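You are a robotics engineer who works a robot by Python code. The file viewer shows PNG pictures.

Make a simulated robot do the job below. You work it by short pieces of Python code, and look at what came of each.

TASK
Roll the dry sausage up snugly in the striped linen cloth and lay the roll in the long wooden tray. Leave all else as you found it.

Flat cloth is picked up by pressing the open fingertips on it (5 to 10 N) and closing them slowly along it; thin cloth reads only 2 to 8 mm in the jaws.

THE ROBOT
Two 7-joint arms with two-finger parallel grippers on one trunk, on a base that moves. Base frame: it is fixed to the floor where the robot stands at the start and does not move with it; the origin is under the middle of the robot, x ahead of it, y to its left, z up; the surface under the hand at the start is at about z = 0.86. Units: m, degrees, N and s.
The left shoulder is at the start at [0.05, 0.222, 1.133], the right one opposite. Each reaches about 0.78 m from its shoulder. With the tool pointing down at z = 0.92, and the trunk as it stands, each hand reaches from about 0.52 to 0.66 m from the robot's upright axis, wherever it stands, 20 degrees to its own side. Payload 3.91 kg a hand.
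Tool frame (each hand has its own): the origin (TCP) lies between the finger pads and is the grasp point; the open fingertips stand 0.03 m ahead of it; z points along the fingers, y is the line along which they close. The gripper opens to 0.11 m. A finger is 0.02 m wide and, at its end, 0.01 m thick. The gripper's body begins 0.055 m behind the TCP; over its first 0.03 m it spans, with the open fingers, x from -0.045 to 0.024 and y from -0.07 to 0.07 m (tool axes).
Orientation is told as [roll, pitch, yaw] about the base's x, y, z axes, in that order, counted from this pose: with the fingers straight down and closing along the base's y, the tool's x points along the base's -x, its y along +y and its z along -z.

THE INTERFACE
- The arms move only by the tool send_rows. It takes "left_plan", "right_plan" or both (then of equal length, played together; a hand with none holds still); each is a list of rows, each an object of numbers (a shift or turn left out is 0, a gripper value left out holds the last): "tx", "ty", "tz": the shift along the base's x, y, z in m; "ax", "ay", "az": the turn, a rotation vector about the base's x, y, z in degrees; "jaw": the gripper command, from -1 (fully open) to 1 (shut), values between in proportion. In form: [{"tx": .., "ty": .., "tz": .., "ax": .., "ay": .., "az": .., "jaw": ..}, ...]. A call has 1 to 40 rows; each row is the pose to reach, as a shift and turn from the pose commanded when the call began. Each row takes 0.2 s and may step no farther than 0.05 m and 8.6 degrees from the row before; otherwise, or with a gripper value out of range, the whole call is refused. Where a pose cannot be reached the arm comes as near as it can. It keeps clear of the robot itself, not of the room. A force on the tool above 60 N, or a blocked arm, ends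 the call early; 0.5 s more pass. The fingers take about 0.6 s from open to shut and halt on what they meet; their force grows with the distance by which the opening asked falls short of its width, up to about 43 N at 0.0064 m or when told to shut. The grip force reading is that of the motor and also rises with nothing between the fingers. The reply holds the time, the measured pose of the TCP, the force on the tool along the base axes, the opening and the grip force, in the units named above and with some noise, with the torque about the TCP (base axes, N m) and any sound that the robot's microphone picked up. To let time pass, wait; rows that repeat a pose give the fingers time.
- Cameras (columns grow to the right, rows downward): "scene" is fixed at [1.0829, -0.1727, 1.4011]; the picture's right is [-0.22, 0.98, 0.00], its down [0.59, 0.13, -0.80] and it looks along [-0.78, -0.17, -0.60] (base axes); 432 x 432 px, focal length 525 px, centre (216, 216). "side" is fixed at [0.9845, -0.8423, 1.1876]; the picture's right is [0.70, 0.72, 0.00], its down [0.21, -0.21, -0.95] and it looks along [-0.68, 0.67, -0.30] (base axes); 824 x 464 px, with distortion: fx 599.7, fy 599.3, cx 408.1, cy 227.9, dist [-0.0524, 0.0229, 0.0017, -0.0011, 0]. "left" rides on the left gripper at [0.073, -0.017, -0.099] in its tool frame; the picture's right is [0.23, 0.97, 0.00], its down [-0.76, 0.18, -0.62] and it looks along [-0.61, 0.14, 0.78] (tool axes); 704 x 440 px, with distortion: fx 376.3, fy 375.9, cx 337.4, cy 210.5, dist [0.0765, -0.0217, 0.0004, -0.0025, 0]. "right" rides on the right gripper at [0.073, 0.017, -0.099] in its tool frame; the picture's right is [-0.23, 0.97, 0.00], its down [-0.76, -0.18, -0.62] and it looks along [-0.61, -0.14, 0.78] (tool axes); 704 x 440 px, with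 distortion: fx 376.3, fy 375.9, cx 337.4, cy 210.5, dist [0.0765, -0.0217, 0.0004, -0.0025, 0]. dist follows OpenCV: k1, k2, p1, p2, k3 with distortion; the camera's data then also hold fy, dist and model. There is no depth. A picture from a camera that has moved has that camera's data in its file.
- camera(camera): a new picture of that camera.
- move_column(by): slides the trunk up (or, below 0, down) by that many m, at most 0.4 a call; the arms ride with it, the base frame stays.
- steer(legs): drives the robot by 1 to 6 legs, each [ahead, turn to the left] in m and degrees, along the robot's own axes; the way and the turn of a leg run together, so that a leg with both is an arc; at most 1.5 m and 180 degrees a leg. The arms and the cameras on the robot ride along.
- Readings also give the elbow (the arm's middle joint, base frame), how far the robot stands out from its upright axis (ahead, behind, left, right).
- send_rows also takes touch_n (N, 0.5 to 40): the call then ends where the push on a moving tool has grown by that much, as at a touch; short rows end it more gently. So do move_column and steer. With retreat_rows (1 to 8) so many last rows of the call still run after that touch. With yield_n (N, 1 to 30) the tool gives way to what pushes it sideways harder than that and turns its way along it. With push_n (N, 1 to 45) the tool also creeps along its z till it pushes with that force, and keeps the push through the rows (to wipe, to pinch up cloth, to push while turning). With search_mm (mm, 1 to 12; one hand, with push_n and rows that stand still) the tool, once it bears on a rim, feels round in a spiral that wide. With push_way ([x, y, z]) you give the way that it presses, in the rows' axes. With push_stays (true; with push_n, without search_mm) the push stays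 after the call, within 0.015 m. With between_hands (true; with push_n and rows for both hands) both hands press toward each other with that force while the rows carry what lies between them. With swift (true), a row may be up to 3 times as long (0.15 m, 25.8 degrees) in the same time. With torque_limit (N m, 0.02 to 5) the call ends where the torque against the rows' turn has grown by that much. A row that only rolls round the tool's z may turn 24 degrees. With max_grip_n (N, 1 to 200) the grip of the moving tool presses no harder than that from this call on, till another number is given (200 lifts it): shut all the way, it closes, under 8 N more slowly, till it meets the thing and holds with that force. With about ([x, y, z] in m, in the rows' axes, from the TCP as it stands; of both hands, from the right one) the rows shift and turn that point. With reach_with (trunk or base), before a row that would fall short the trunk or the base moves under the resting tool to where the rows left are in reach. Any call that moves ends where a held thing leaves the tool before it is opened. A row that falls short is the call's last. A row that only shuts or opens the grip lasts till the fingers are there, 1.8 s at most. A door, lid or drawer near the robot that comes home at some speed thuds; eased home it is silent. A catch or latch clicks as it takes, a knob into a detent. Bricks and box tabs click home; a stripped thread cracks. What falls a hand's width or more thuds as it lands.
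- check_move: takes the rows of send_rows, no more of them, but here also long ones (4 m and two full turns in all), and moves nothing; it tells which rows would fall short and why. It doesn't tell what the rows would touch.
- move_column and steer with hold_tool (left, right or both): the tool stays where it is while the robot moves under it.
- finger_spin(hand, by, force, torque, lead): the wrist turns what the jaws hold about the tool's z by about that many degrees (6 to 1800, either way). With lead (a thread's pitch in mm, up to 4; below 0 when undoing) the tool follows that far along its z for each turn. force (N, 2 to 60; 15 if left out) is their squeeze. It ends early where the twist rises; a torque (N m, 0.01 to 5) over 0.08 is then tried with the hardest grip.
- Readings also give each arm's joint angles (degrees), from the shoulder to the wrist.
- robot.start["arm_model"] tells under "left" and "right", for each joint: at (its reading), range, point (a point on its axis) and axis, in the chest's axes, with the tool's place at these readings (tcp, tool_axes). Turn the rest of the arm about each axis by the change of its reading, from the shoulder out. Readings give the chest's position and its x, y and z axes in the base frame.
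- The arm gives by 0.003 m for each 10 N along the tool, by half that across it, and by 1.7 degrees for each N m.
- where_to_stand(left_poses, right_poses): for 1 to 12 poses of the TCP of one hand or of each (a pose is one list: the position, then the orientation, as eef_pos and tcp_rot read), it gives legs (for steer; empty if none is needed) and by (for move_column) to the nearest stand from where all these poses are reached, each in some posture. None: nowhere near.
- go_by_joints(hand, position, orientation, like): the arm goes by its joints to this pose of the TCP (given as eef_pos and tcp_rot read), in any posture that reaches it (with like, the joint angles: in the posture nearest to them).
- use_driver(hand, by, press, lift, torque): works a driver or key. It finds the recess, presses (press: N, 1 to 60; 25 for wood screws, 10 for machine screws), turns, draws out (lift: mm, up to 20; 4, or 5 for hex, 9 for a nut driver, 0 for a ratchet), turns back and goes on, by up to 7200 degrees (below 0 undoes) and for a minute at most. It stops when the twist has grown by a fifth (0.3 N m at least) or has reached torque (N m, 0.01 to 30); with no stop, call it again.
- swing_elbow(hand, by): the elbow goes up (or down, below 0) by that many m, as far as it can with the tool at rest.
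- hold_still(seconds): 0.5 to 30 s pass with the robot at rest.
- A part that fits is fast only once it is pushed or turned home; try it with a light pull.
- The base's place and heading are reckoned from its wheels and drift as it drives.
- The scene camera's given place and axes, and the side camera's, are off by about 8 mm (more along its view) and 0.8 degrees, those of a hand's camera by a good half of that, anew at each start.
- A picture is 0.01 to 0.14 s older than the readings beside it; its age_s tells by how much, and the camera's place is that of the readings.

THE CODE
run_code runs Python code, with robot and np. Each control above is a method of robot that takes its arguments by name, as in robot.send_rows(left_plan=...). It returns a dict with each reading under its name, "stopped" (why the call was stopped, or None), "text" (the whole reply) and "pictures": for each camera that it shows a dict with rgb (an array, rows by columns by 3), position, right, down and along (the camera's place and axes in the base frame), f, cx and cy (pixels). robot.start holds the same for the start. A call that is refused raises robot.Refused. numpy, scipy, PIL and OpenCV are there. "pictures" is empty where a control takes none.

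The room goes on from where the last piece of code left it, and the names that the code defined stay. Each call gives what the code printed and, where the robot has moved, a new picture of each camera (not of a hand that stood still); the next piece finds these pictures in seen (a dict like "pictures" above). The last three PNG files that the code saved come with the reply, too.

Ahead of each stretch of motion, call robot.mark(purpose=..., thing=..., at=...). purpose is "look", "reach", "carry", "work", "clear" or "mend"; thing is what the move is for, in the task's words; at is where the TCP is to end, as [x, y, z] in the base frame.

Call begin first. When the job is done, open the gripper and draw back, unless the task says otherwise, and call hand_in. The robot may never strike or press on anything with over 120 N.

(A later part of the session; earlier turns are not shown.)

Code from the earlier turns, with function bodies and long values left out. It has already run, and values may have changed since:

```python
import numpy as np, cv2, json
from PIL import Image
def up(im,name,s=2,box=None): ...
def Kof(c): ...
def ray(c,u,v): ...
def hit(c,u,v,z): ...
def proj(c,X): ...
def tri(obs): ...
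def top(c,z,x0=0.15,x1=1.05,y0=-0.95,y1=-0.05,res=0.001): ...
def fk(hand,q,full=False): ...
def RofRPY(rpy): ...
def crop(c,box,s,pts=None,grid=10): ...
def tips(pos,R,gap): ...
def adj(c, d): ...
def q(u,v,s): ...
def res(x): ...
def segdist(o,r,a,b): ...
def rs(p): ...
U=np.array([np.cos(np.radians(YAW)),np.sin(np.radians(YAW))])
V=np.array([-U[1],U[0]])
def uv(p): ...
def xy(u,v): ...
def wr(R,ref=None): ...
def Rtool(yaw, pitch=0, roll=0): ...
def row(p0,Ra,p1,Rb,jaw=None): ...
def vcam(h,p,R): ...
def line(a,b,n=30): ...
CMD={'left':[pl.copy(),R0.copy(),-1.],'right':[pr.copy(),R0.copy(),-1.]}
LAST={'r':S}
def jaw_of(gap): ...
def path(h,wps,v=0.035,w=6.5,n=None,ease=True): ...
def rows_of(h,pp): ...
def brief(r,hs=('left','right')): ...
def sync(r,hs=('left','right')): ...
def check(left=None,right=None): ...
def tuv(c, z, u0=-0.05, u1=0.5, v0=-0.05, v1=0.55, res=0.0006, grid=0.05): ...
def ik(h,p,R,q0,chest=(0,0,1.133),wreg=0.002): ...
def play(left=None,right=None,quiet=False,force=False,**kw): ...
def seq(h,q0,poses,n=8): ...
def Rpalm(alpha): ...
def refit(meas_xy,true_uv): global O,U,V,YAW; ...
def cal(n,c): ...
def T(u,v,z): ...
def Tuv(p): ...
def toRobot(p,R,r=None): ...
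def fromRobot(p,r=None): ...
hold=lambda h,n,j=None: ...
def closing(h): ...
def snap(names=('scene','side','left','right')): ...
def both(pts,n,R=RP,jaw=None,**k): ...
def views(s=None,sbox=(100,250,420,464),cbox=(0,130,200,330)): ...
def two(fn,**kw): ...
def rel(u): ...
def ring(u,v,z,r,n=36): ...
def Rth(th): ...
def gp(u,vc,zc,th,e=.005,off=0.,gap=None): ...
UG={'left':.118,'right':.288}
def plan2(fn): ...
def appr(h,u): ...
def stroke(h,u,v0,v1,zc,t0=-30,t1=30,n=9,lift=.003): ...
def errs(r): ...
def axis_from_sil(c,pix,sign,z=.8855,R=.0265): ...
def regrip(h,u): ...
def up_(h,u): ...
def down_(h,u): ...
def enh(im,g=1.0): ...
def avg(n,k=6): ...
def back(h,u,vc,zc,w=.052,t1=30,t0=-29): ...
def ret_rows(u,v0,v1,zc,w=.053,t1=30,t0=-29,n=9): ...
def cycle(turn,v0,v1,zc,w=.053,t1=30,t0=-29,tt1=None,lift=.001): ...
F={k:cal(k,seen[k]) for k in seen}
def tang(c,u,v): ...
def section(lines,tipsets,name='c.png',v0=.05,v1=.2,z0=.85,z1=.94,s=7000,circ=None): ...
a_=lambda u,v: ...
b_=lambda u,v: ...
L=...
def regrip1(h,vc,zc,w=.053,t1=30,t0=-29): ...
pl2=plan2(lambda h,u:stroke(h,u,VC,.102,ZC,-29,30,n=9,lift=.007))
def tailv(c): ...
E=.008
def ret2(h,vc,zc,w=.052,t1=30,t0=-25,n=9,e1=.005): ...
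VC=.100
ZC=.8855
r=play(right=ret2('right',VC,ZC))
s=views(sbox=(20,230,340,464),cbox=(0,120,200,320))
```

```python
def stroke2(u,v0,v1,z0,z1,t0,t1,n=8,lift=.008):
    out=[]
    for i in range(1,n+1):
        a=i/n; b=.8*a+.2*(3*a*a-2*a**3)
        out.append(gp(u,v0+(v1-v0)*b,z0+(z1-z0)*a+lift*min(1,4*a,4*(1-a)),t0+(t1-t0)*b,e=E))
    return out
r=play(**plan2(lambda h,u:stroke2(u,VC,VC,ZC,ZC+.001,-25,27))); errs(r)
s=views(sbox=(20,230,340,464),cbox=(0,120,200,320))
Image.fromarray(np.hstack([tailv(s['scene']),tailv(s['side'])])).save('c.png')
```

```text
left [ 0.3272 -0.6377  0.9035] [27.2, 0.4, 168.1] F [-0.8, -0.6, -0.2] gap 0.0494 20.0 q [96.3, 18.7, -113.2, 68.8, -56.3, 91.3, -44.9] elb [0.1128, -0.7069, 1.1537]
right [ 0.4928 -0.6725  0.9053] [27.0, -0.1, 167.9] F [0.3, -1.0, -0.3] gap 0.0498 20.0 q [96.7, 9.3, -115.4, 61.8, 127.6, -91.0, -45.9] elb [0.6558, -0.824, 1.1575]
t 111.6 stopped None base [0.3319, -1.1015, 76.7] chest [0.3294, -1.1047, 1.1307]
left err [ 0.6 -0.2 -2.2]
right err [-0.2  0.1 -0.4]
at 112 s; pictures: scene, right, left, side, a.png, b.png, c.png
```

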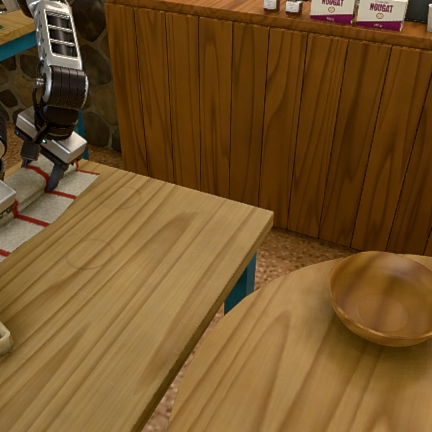

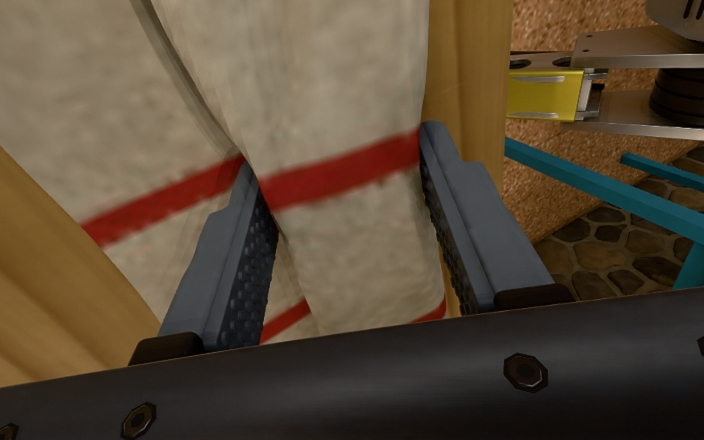

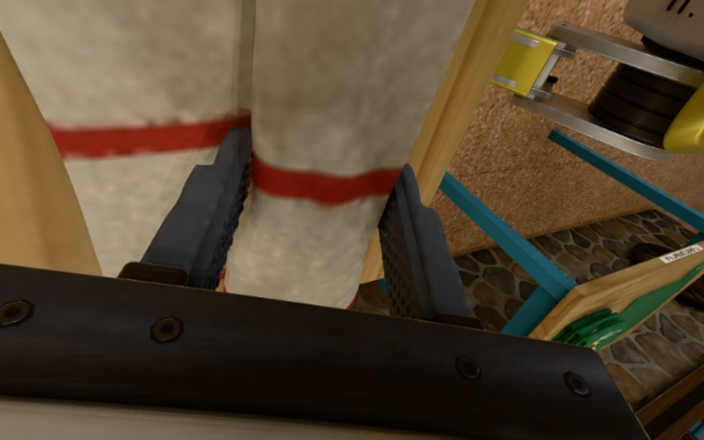

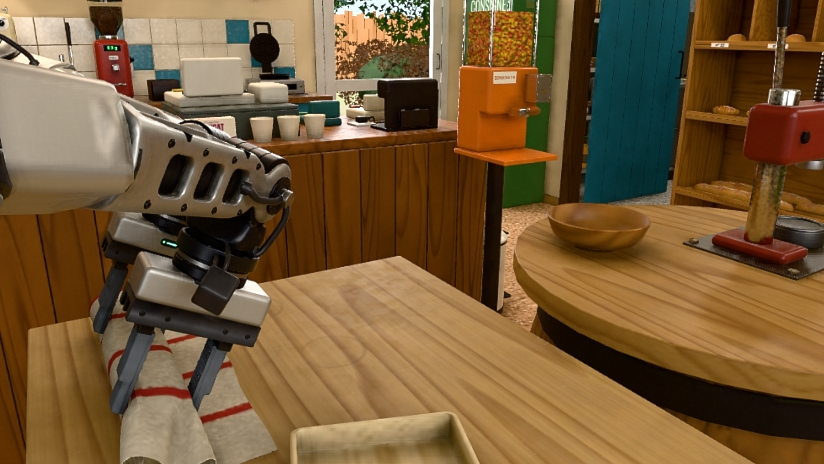

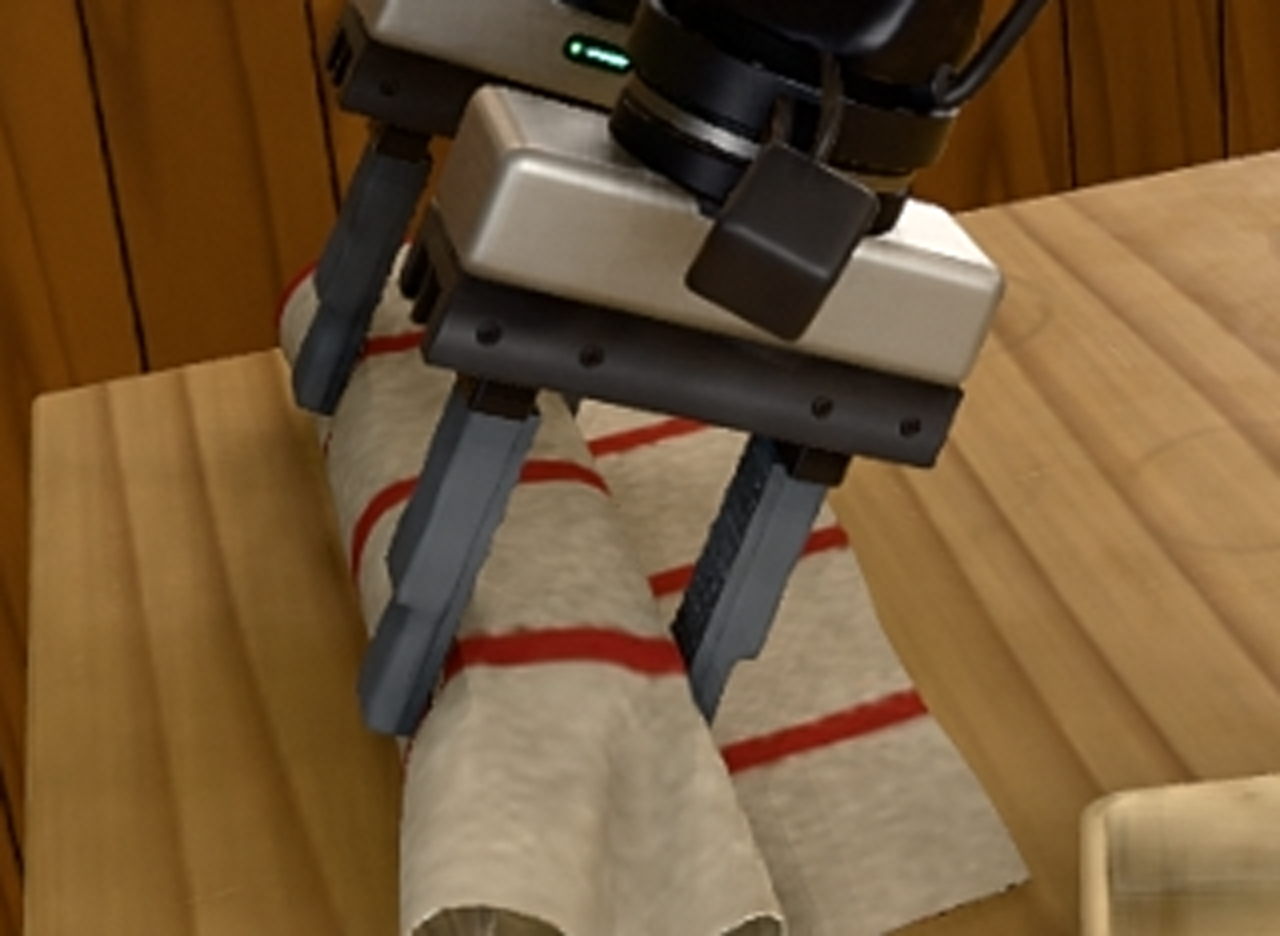

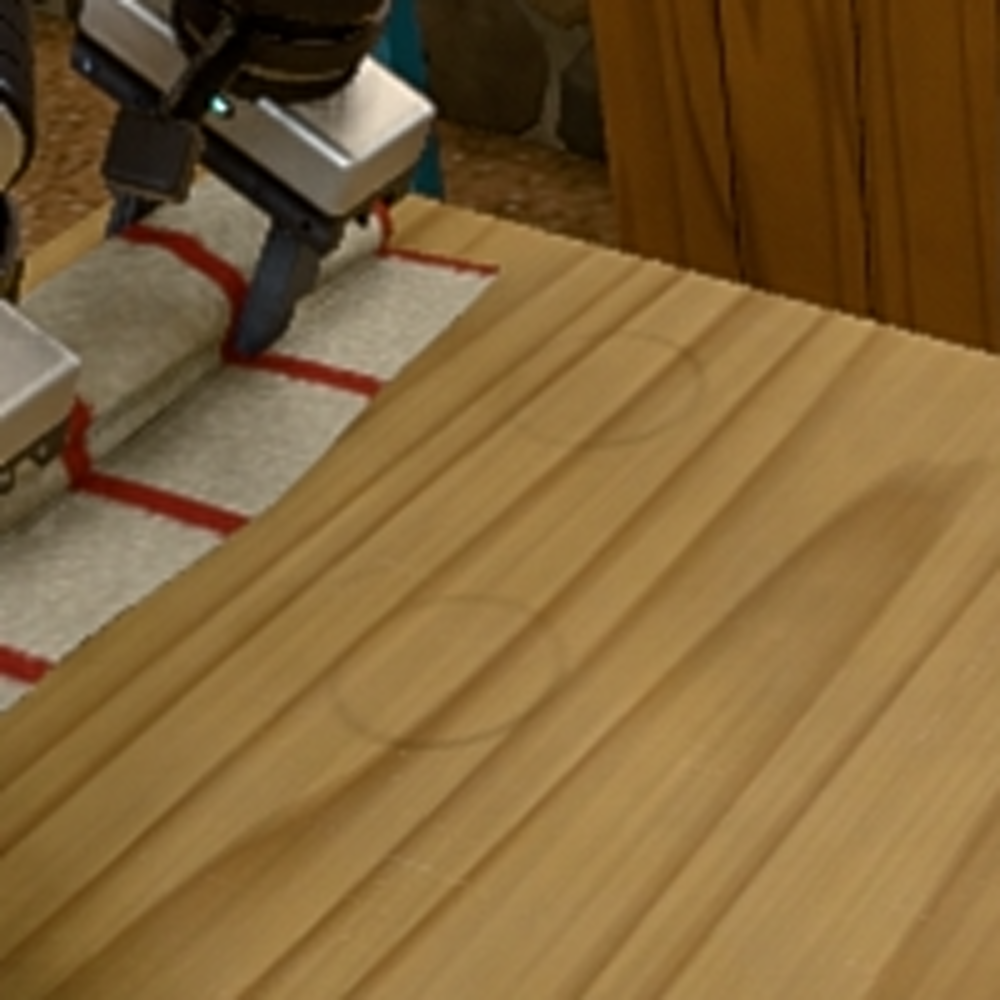

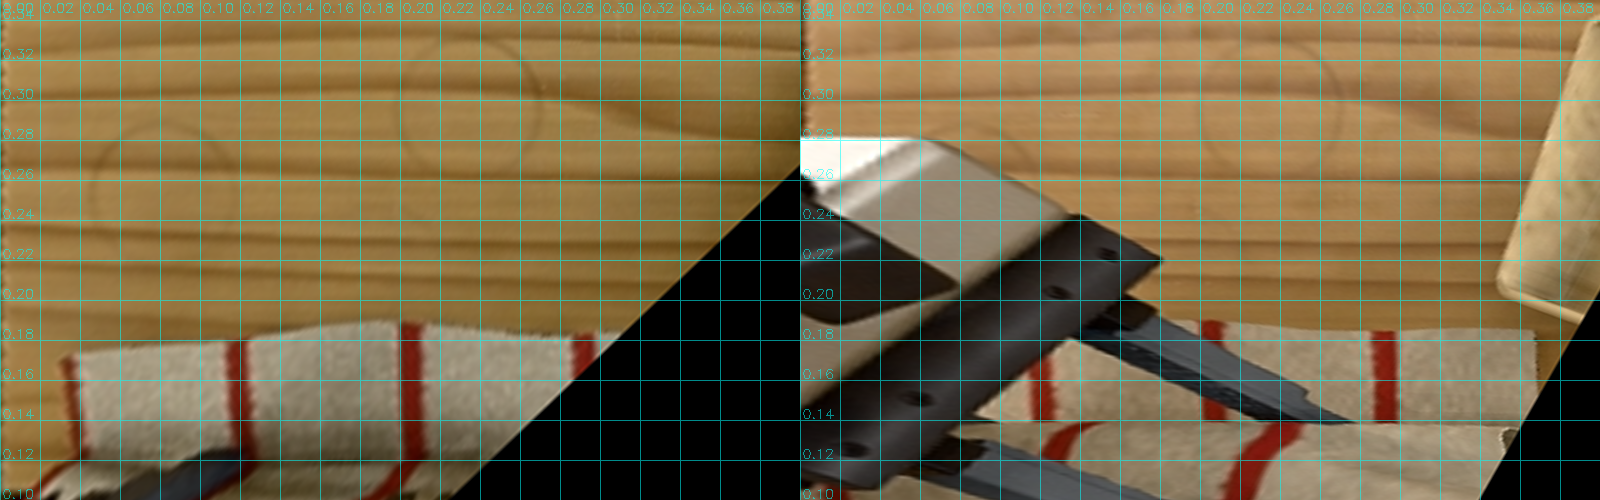

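```python
F={k:cal(k,seen[k]) for k in seen}; r=LAST['r']
L=[('Rf',tang(F['right'],268,205)),('Rf',tang(F['right'],313,330)),('Rr',tang(F['right'],422,130)),('Rr',tang(F['right'],445,300)),('Lf',tang(F['left'],252,100)),('Lf',tang(F['left'],254,5)),('Lr',tang(F['left'],408,155)),('Lr',tang(F['left'],462,20)),
('sc top',tang(F['scene'],*b_(40,292))),('sc top',tang(F['scene'],*b_(120,235))),('sc low',tang(F['scene'],*b_(85,478))),('sd f',tang(F['side'],*a_(610,492))),('sd f',tang(F['side'],*a_(690,660))),('sd rear',tang(F['side'],*a_(353,570)))]
section(L,[((0,0,255),tips(r['left_eef_pos'],RofRPY(r['left_tcp_rot']),r['left_finger_gap'])),((255,0,255),tips(r['right_eef_pos'],RofRPY(r['right_tcp_rot']),r['right_finger_gap']))],circ=(.100,.884,.025),v0=.04,v1=.17)
Image.fromarray(enh(crop(F['left'],(150,0,480,320),3))).save('a.png')
Image.fromarray(enh(crop(F['right'],(100,0,500,340),3))).save('b.png')
```

```text
at 112 s; pictures: c.png, a.png, b.png
```

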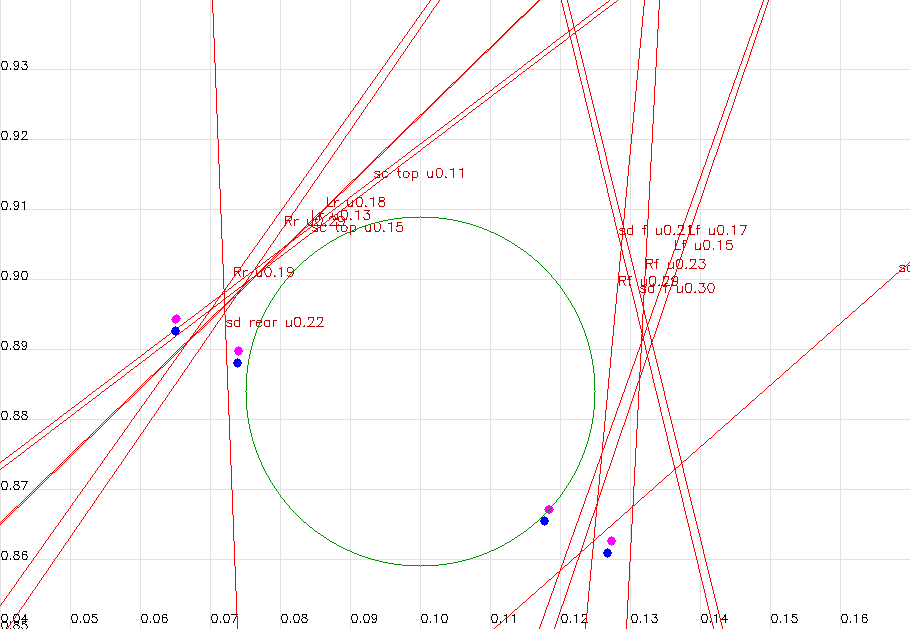

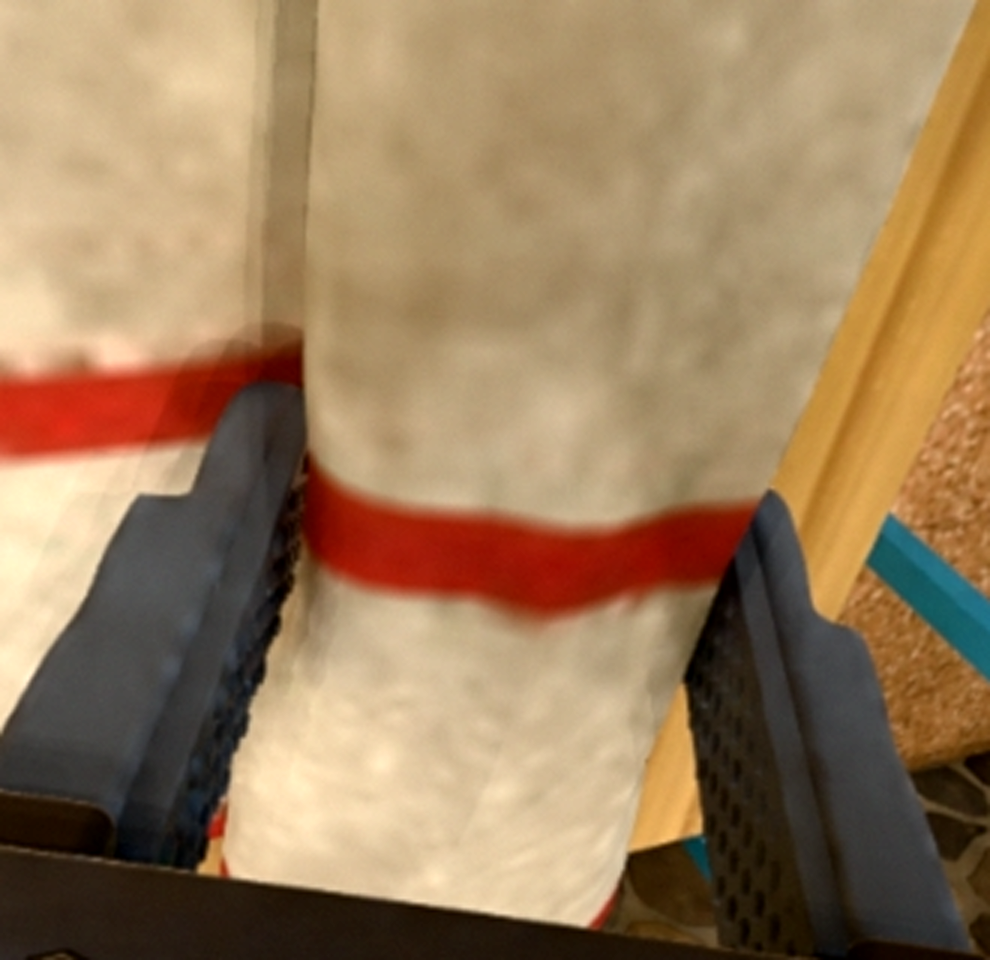

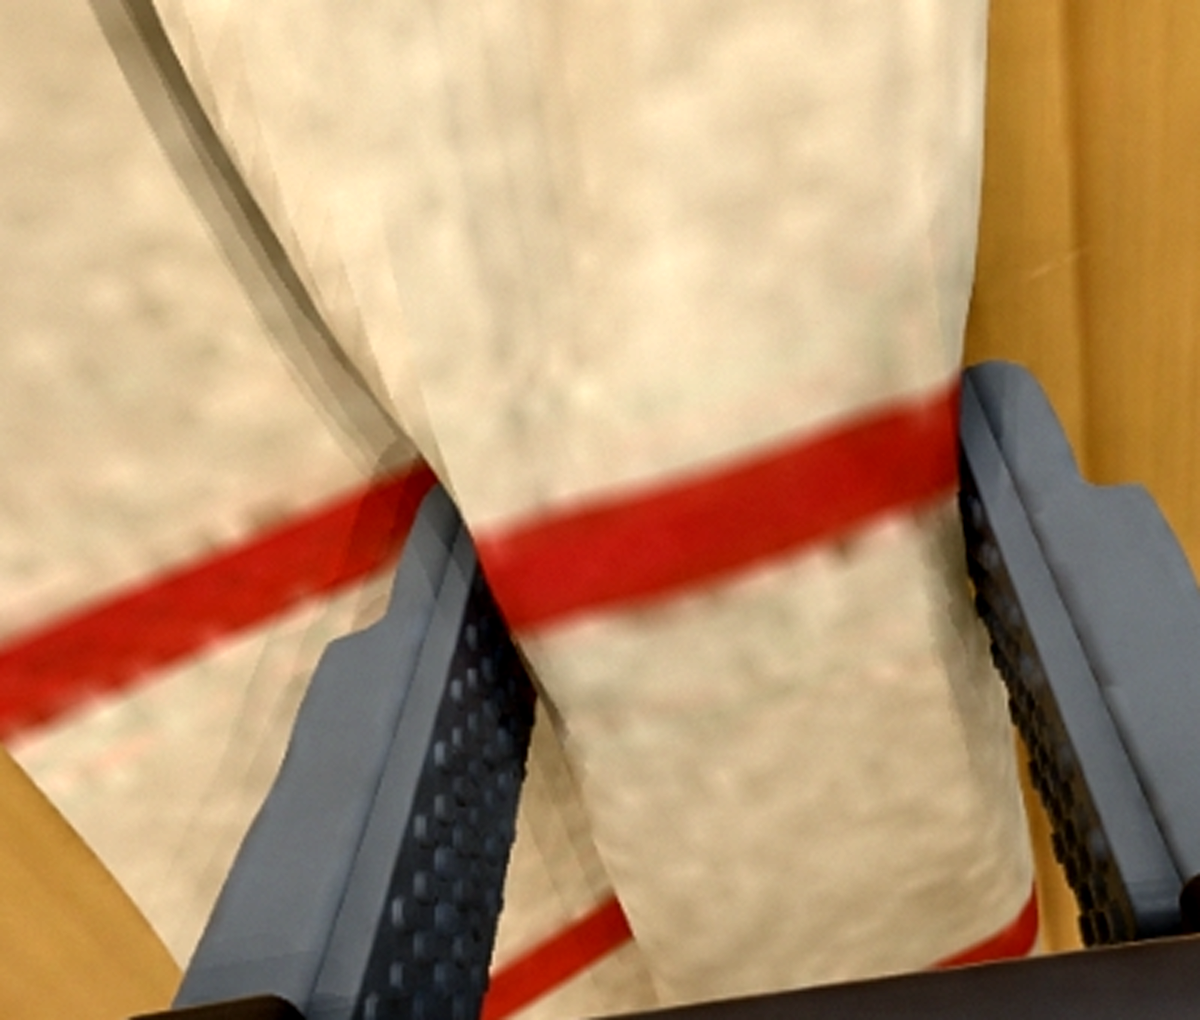

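```python
def ret3(h,vc,zc,w=.052,t1=27,t0=-25,n=7):
    u=UG[h]; p,R,_=CMD[h]; out=[(p+[0,0,.0015],R,jaw_of(w+.004))]
    for i,t in enumerate(np.linspace(t1,t0,n+1)[1:]):
        g=w+[.012,.017,.018,.018,.018,.014,.008][i]
        out.append(gp(u,vc,zc+(.001 if i<2 else 0),t,e=[E,.007,.006,.006,.007,E,E][i],gap=g))
    out.append((out[-1][0],out[-1][1],1.0)); return out
def fullstroke(t1prev,t1,dv=0.):
    global VC
    robot.mark(purpose='work',thing='dry sausage in the cloth',at=list(map(float,gp(UG['right'],VC+dv,ZC,t1,e=E)[0])))
    for h in('left','right'):
        r=play(**{h:ret3(h,VC,ZC,t1=t1prev)}); assert r[h+'_finger_force']>8 and r[h+'_finger_gap']>.04
    r=play(**plan2(lambda h,u:stroke2(u,VC,VC+dv,ZC,ZC+.001,-25,t1))); errs(r); VC+=dv; return r
r=fullstroke(27,26)
s=views(sbox=(20,230,340,464),cbox=(0,120,200,320))
Image.fromarray(np.hstack([tailv(s['scene']),tailv(s['side'])])).save('c.png')
```

```text
left [ 0.3236 -0.6562  0.9041] [-25.0, 0.0, 167.9] F [0.1, -1.2, 0.4] gap 0.0534 16.7 q [113.1, 28.3, -127.2, 119.5, -112.6, 59.0, 9.2] elb [0.0587, -0.7296, 1.2251]
t 114.6 stopped None base [0.3319, -1.1015, 76.7] chest [0.3294, -1.1042, 1.1297]
right [ 0.4896 -0.6913  0.9039] [-24.8, -0.2, 168.3] F [-0.9, -0.8, 0.2] gap 0.0538 16.8 q [114.4, 17.8, -127.7, 114.2, 71.6, -55.5, 10.9] elb [0.6908, -0.867, 1.241]
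t 117.6 stopped None base [0.3319, -1.1015, 76.7] chest [0.3297, -1.1042, 1.1325]
left [ 0.3255 -0.638   0.9043] [26.0, 0.4, 168.2] F [1.0, -1.0, -0.7] gap 0.0536 20.9 q [97.8, 19.0, -115.4, 70.3, -55.2, 89.0, -45.0] elb [0.1124, -0.7086, 1.1618]
right [ 0.4924 -0.6718  0.9055] [26.2, -0.3, 167.9] F [-1.5, 0.8, -2.1] gap 0.0535 21.5 q [96.5, 9.8, -114.7, 62.8, 126.4, -90.3, -45.2] elb [0.6569, -0.8272, 1.1579]
t 119.7 stopped None base [0.3319, -1.1015, 76.7] chest [0.3297, -1.1041, 1.1323]
left err [-1.  -0.5 -1.5]
right err [-0.7  1.  -0.3]
at 120 s; pictures: scene, right, left, side, a.png, b.png, c.png
```

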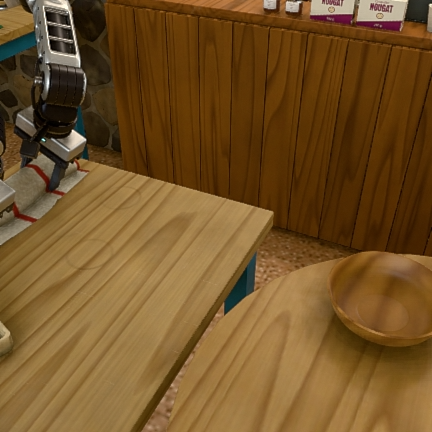

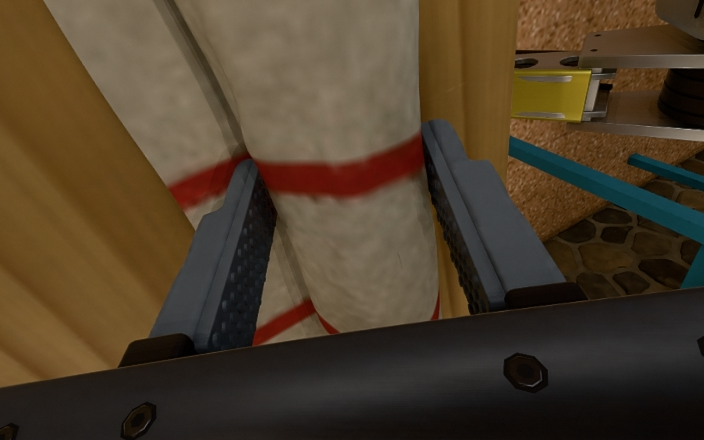

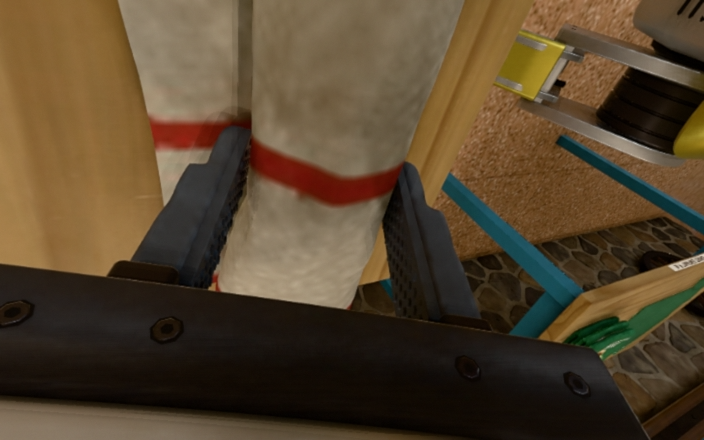

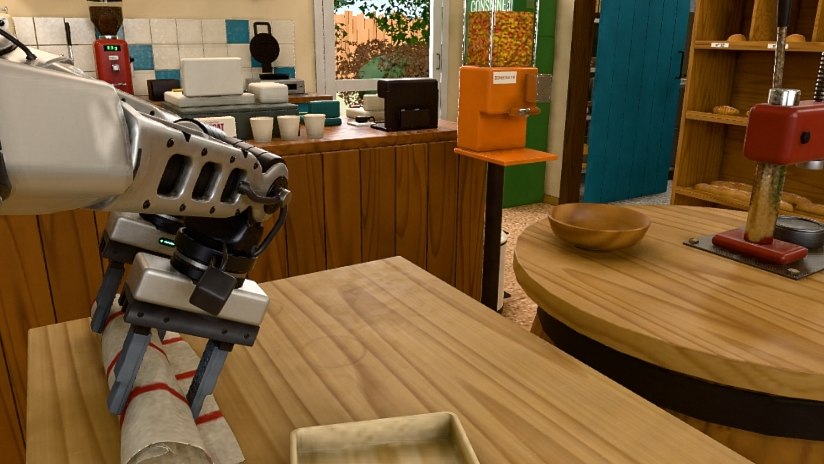

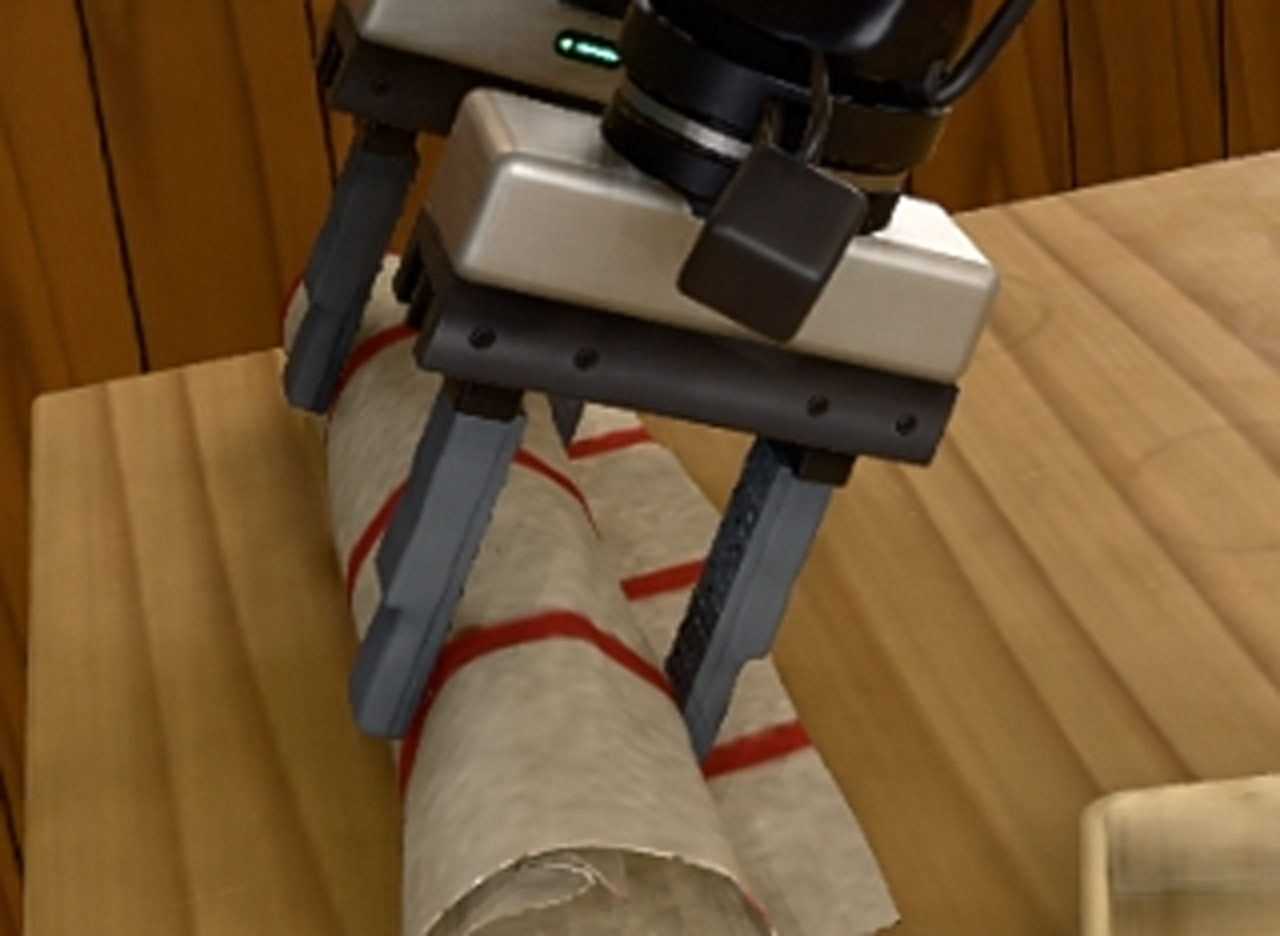

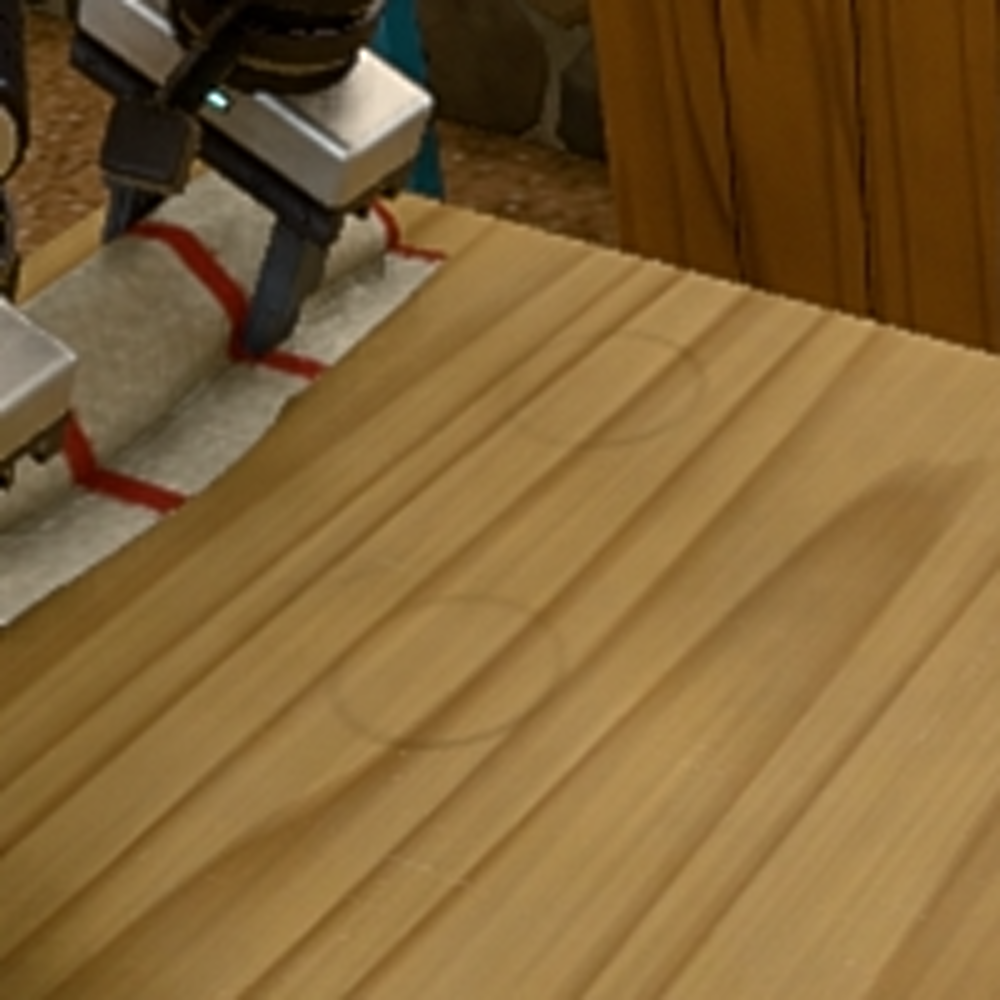

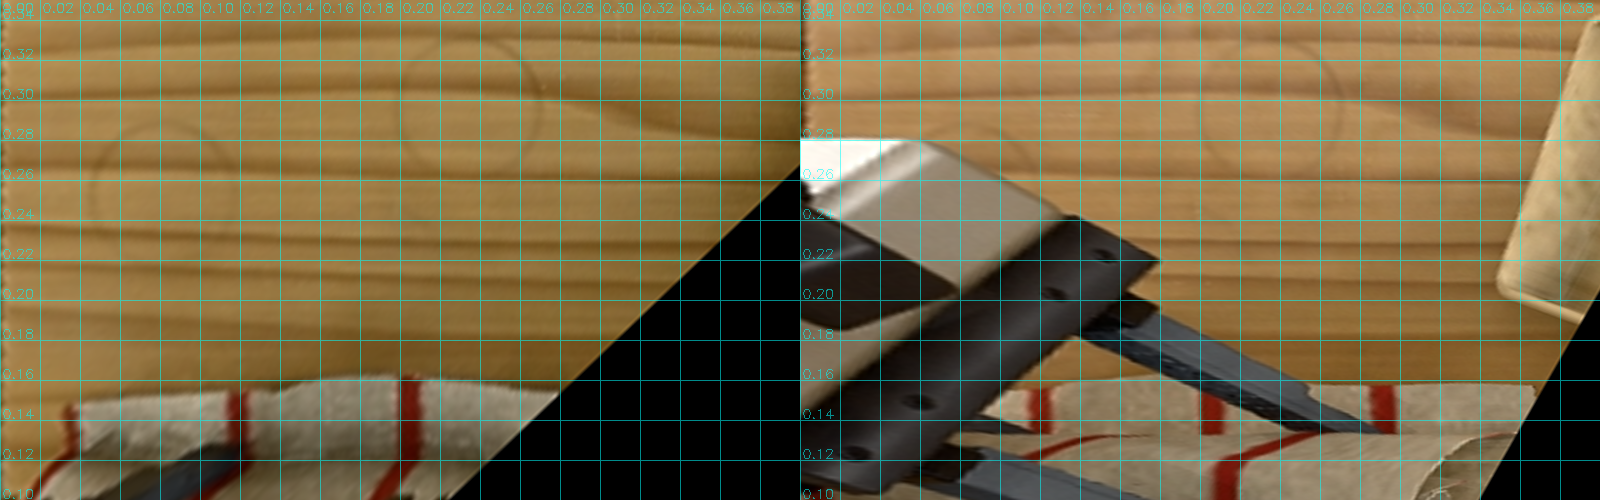

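```python
r=fullstroke(26,26)
s=views(sbox=(20,230,340,464),cbox=(0,120,200,320))
Image.fromarray(np.hstack([tailv(s['scene']),tailv(s['side'])])).save('c.png')
```

```text
left [ 0.3217 -0.6549  0.9045] [-25.1, 0.2, 167.9] F [-0.7, -0.9, -0.1] gap 0.0497 17.5 q [112.6, 28.9, -126.8, 119.6, -113.1, 59.2, 9.0] elb [0.0562, -0.7308, 1.2227]
t 123.0 stopped None base [0.3319, -1.1015, 76.7] chest [0.3297, -1.1041, 1.132]
right [ 0.4889 -0.6902  0.905 ] [-25.1, -0.1, 168.5] F [0.0, -1.4, 0.0] gap 0.0496 17.2 q [113.0, 18.7, -126.0, 114.2, 70.8, -57.2, 10.4] elb [0.6962, -0.8656, 1.2336]
t 126.3 stopped None base [0.3319, -1.1015, 76.7] chest [0.3295, -1.104, 1.1306]
left [ 0.3261 -0.6364  0.906 ] [26.1, 0.3, 168.3] F [-1.0, -0.3, 0.0] gap 0.0512 23.4 q [97.7, 18.8, -115.1, 69.9, -55.2, 89.6, -44.9] elb [0.1141, -0.7096, 1.1616]
right [ 0.4931 -0.6703  0.9068] [25.7, -0.2, 168.0] F [2.1, 0.9, 4.2] gap 0.0509 22.8 q [96.3, 10.1, -113.7, 62.9, 125.3, -90.8, -44.9] elb [0.6571, -0.8278, 1.1561]
t 128.4 stopped None base [0.3319, -1.1015, 76.7] chest [0.3295, -1.1033, 1.1326]
left err [-0.7  1.2  0.2]
right err [-0.3  2.6  1. ]
at 128 s; pictures: scene, side, a.png, b.png, c.png
```

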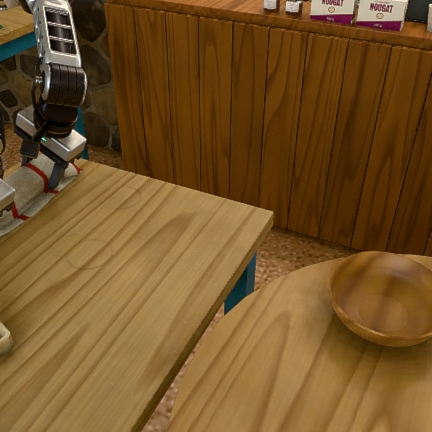

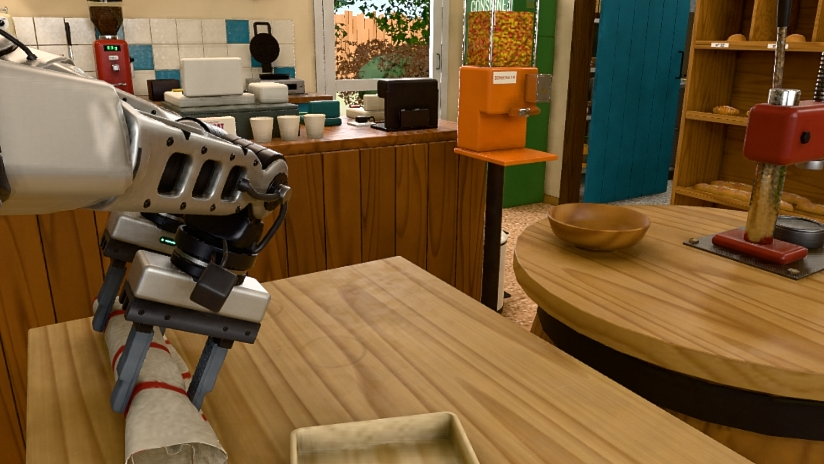

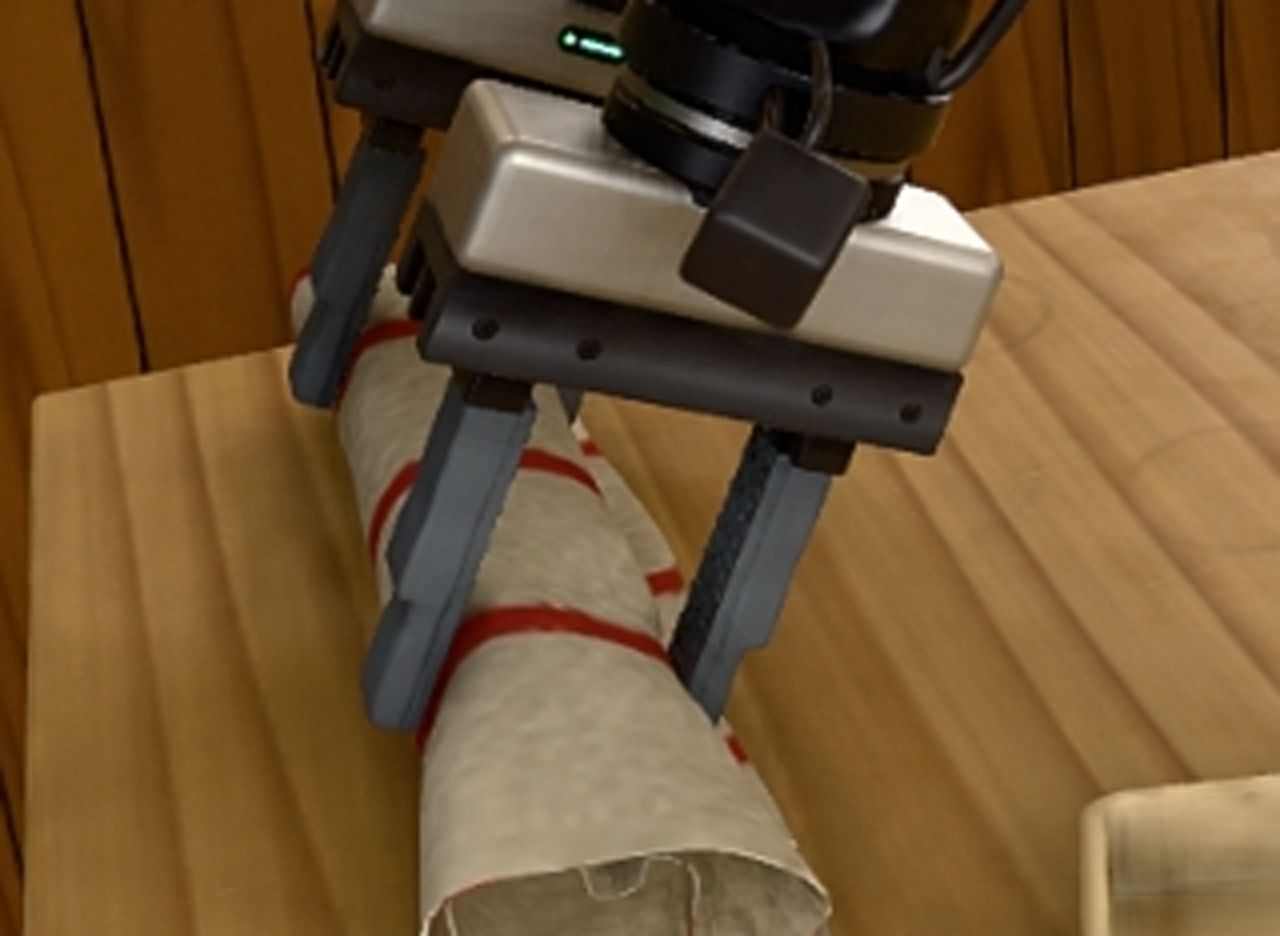

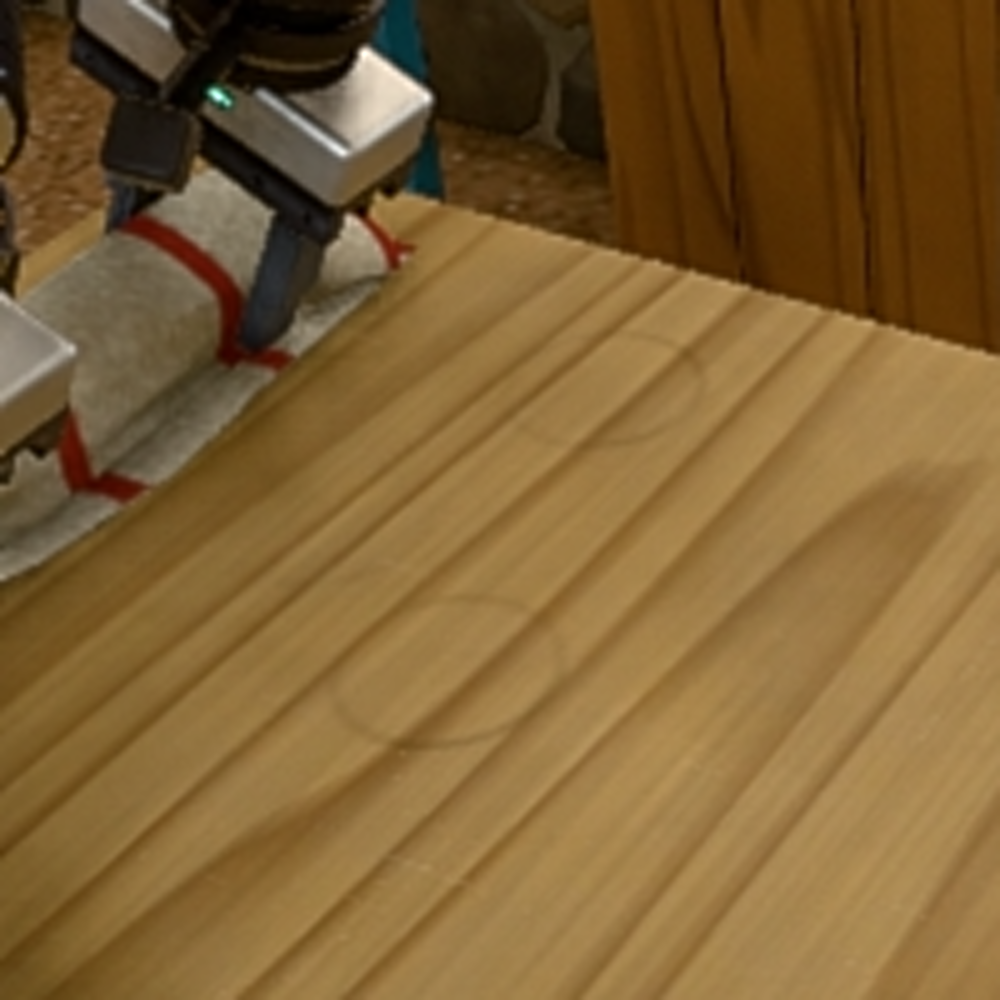

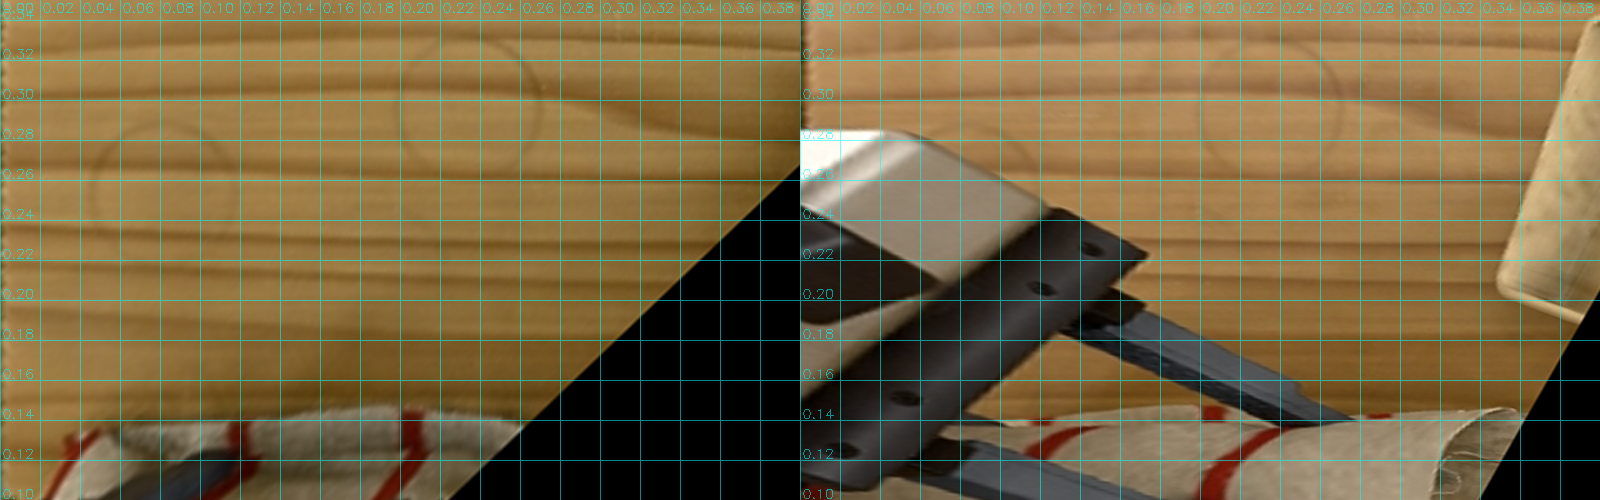

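```python
r=fullstroke(26,27)
s=views(sbox=(20,230,340,464),cbox=(0,120,200,320))
hc=snap(('left','right'))
Image.fromarray(np.vstack([hc['left']['rgb'],hc['right']['rgb']])).resize((1056,1320)).save('c.png')
```

```text
left [ 0.3229 -0.6566  0.9051] [-25.2, 0.0, 168.0] F [0.5, -0.3, 0.4] gap 0.0453 17.0 q [112.5, 28.8, -126.3, 119.6, -113.1, 59.8, 9.1] elb [0.0606, -0.7283, 1.2248]
t 131.7 stopped None base [0.3319, -1.1015, 76.7] chest [0.3296, -1.1048, 1.1308]
right [ 0.4896 -0.6899  0.9059] [-25.2, -0.2, 168.2] F [0.0, -0.3, -0.9] gap 0.0456 16.6 q [114.6, 17.8, -127.8, 114.4, 71.2, -55.4, 11.5] elb [0.6924, -0.8606, 1.2414]
t 135.0 stopped None base [0.3319, -1.1015, 76.7] chest [0.3297, -1.1048, 1.1328]
left [ 0.3257 -0.6372  0.9064] [27.0, 0.2, 168.2] F [0.6, 0.6, 1.7] gap 0.0452 21.2 q [97.3, 18.5, -114.6, 69.0, -55.1, 90.6, -45.1] elb [0.1146, -0.7055, 1.1562]
right [ 0.4928 -0.6727  0.9054] [27.1, -0.1, 168.1] F [-0.2, 1.2, -0.8] gap 0.0456 17.6 q [96.9, 9.3, -115.6, 62.0, 127.7, -91.1, -46.1] elb [0.6544, -0.8215, 1.1555]
t 137.2 stopped None base [0.3319, -1.1015, 76.7] chest [0.3296, -1.1042, 1.1299]
left err [-1.   0.   0.7]
right err [-0.1 -0.1 -0.3]
at 137 s; pictures: scene, right, left, side, a.png, b.png, c.png
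```

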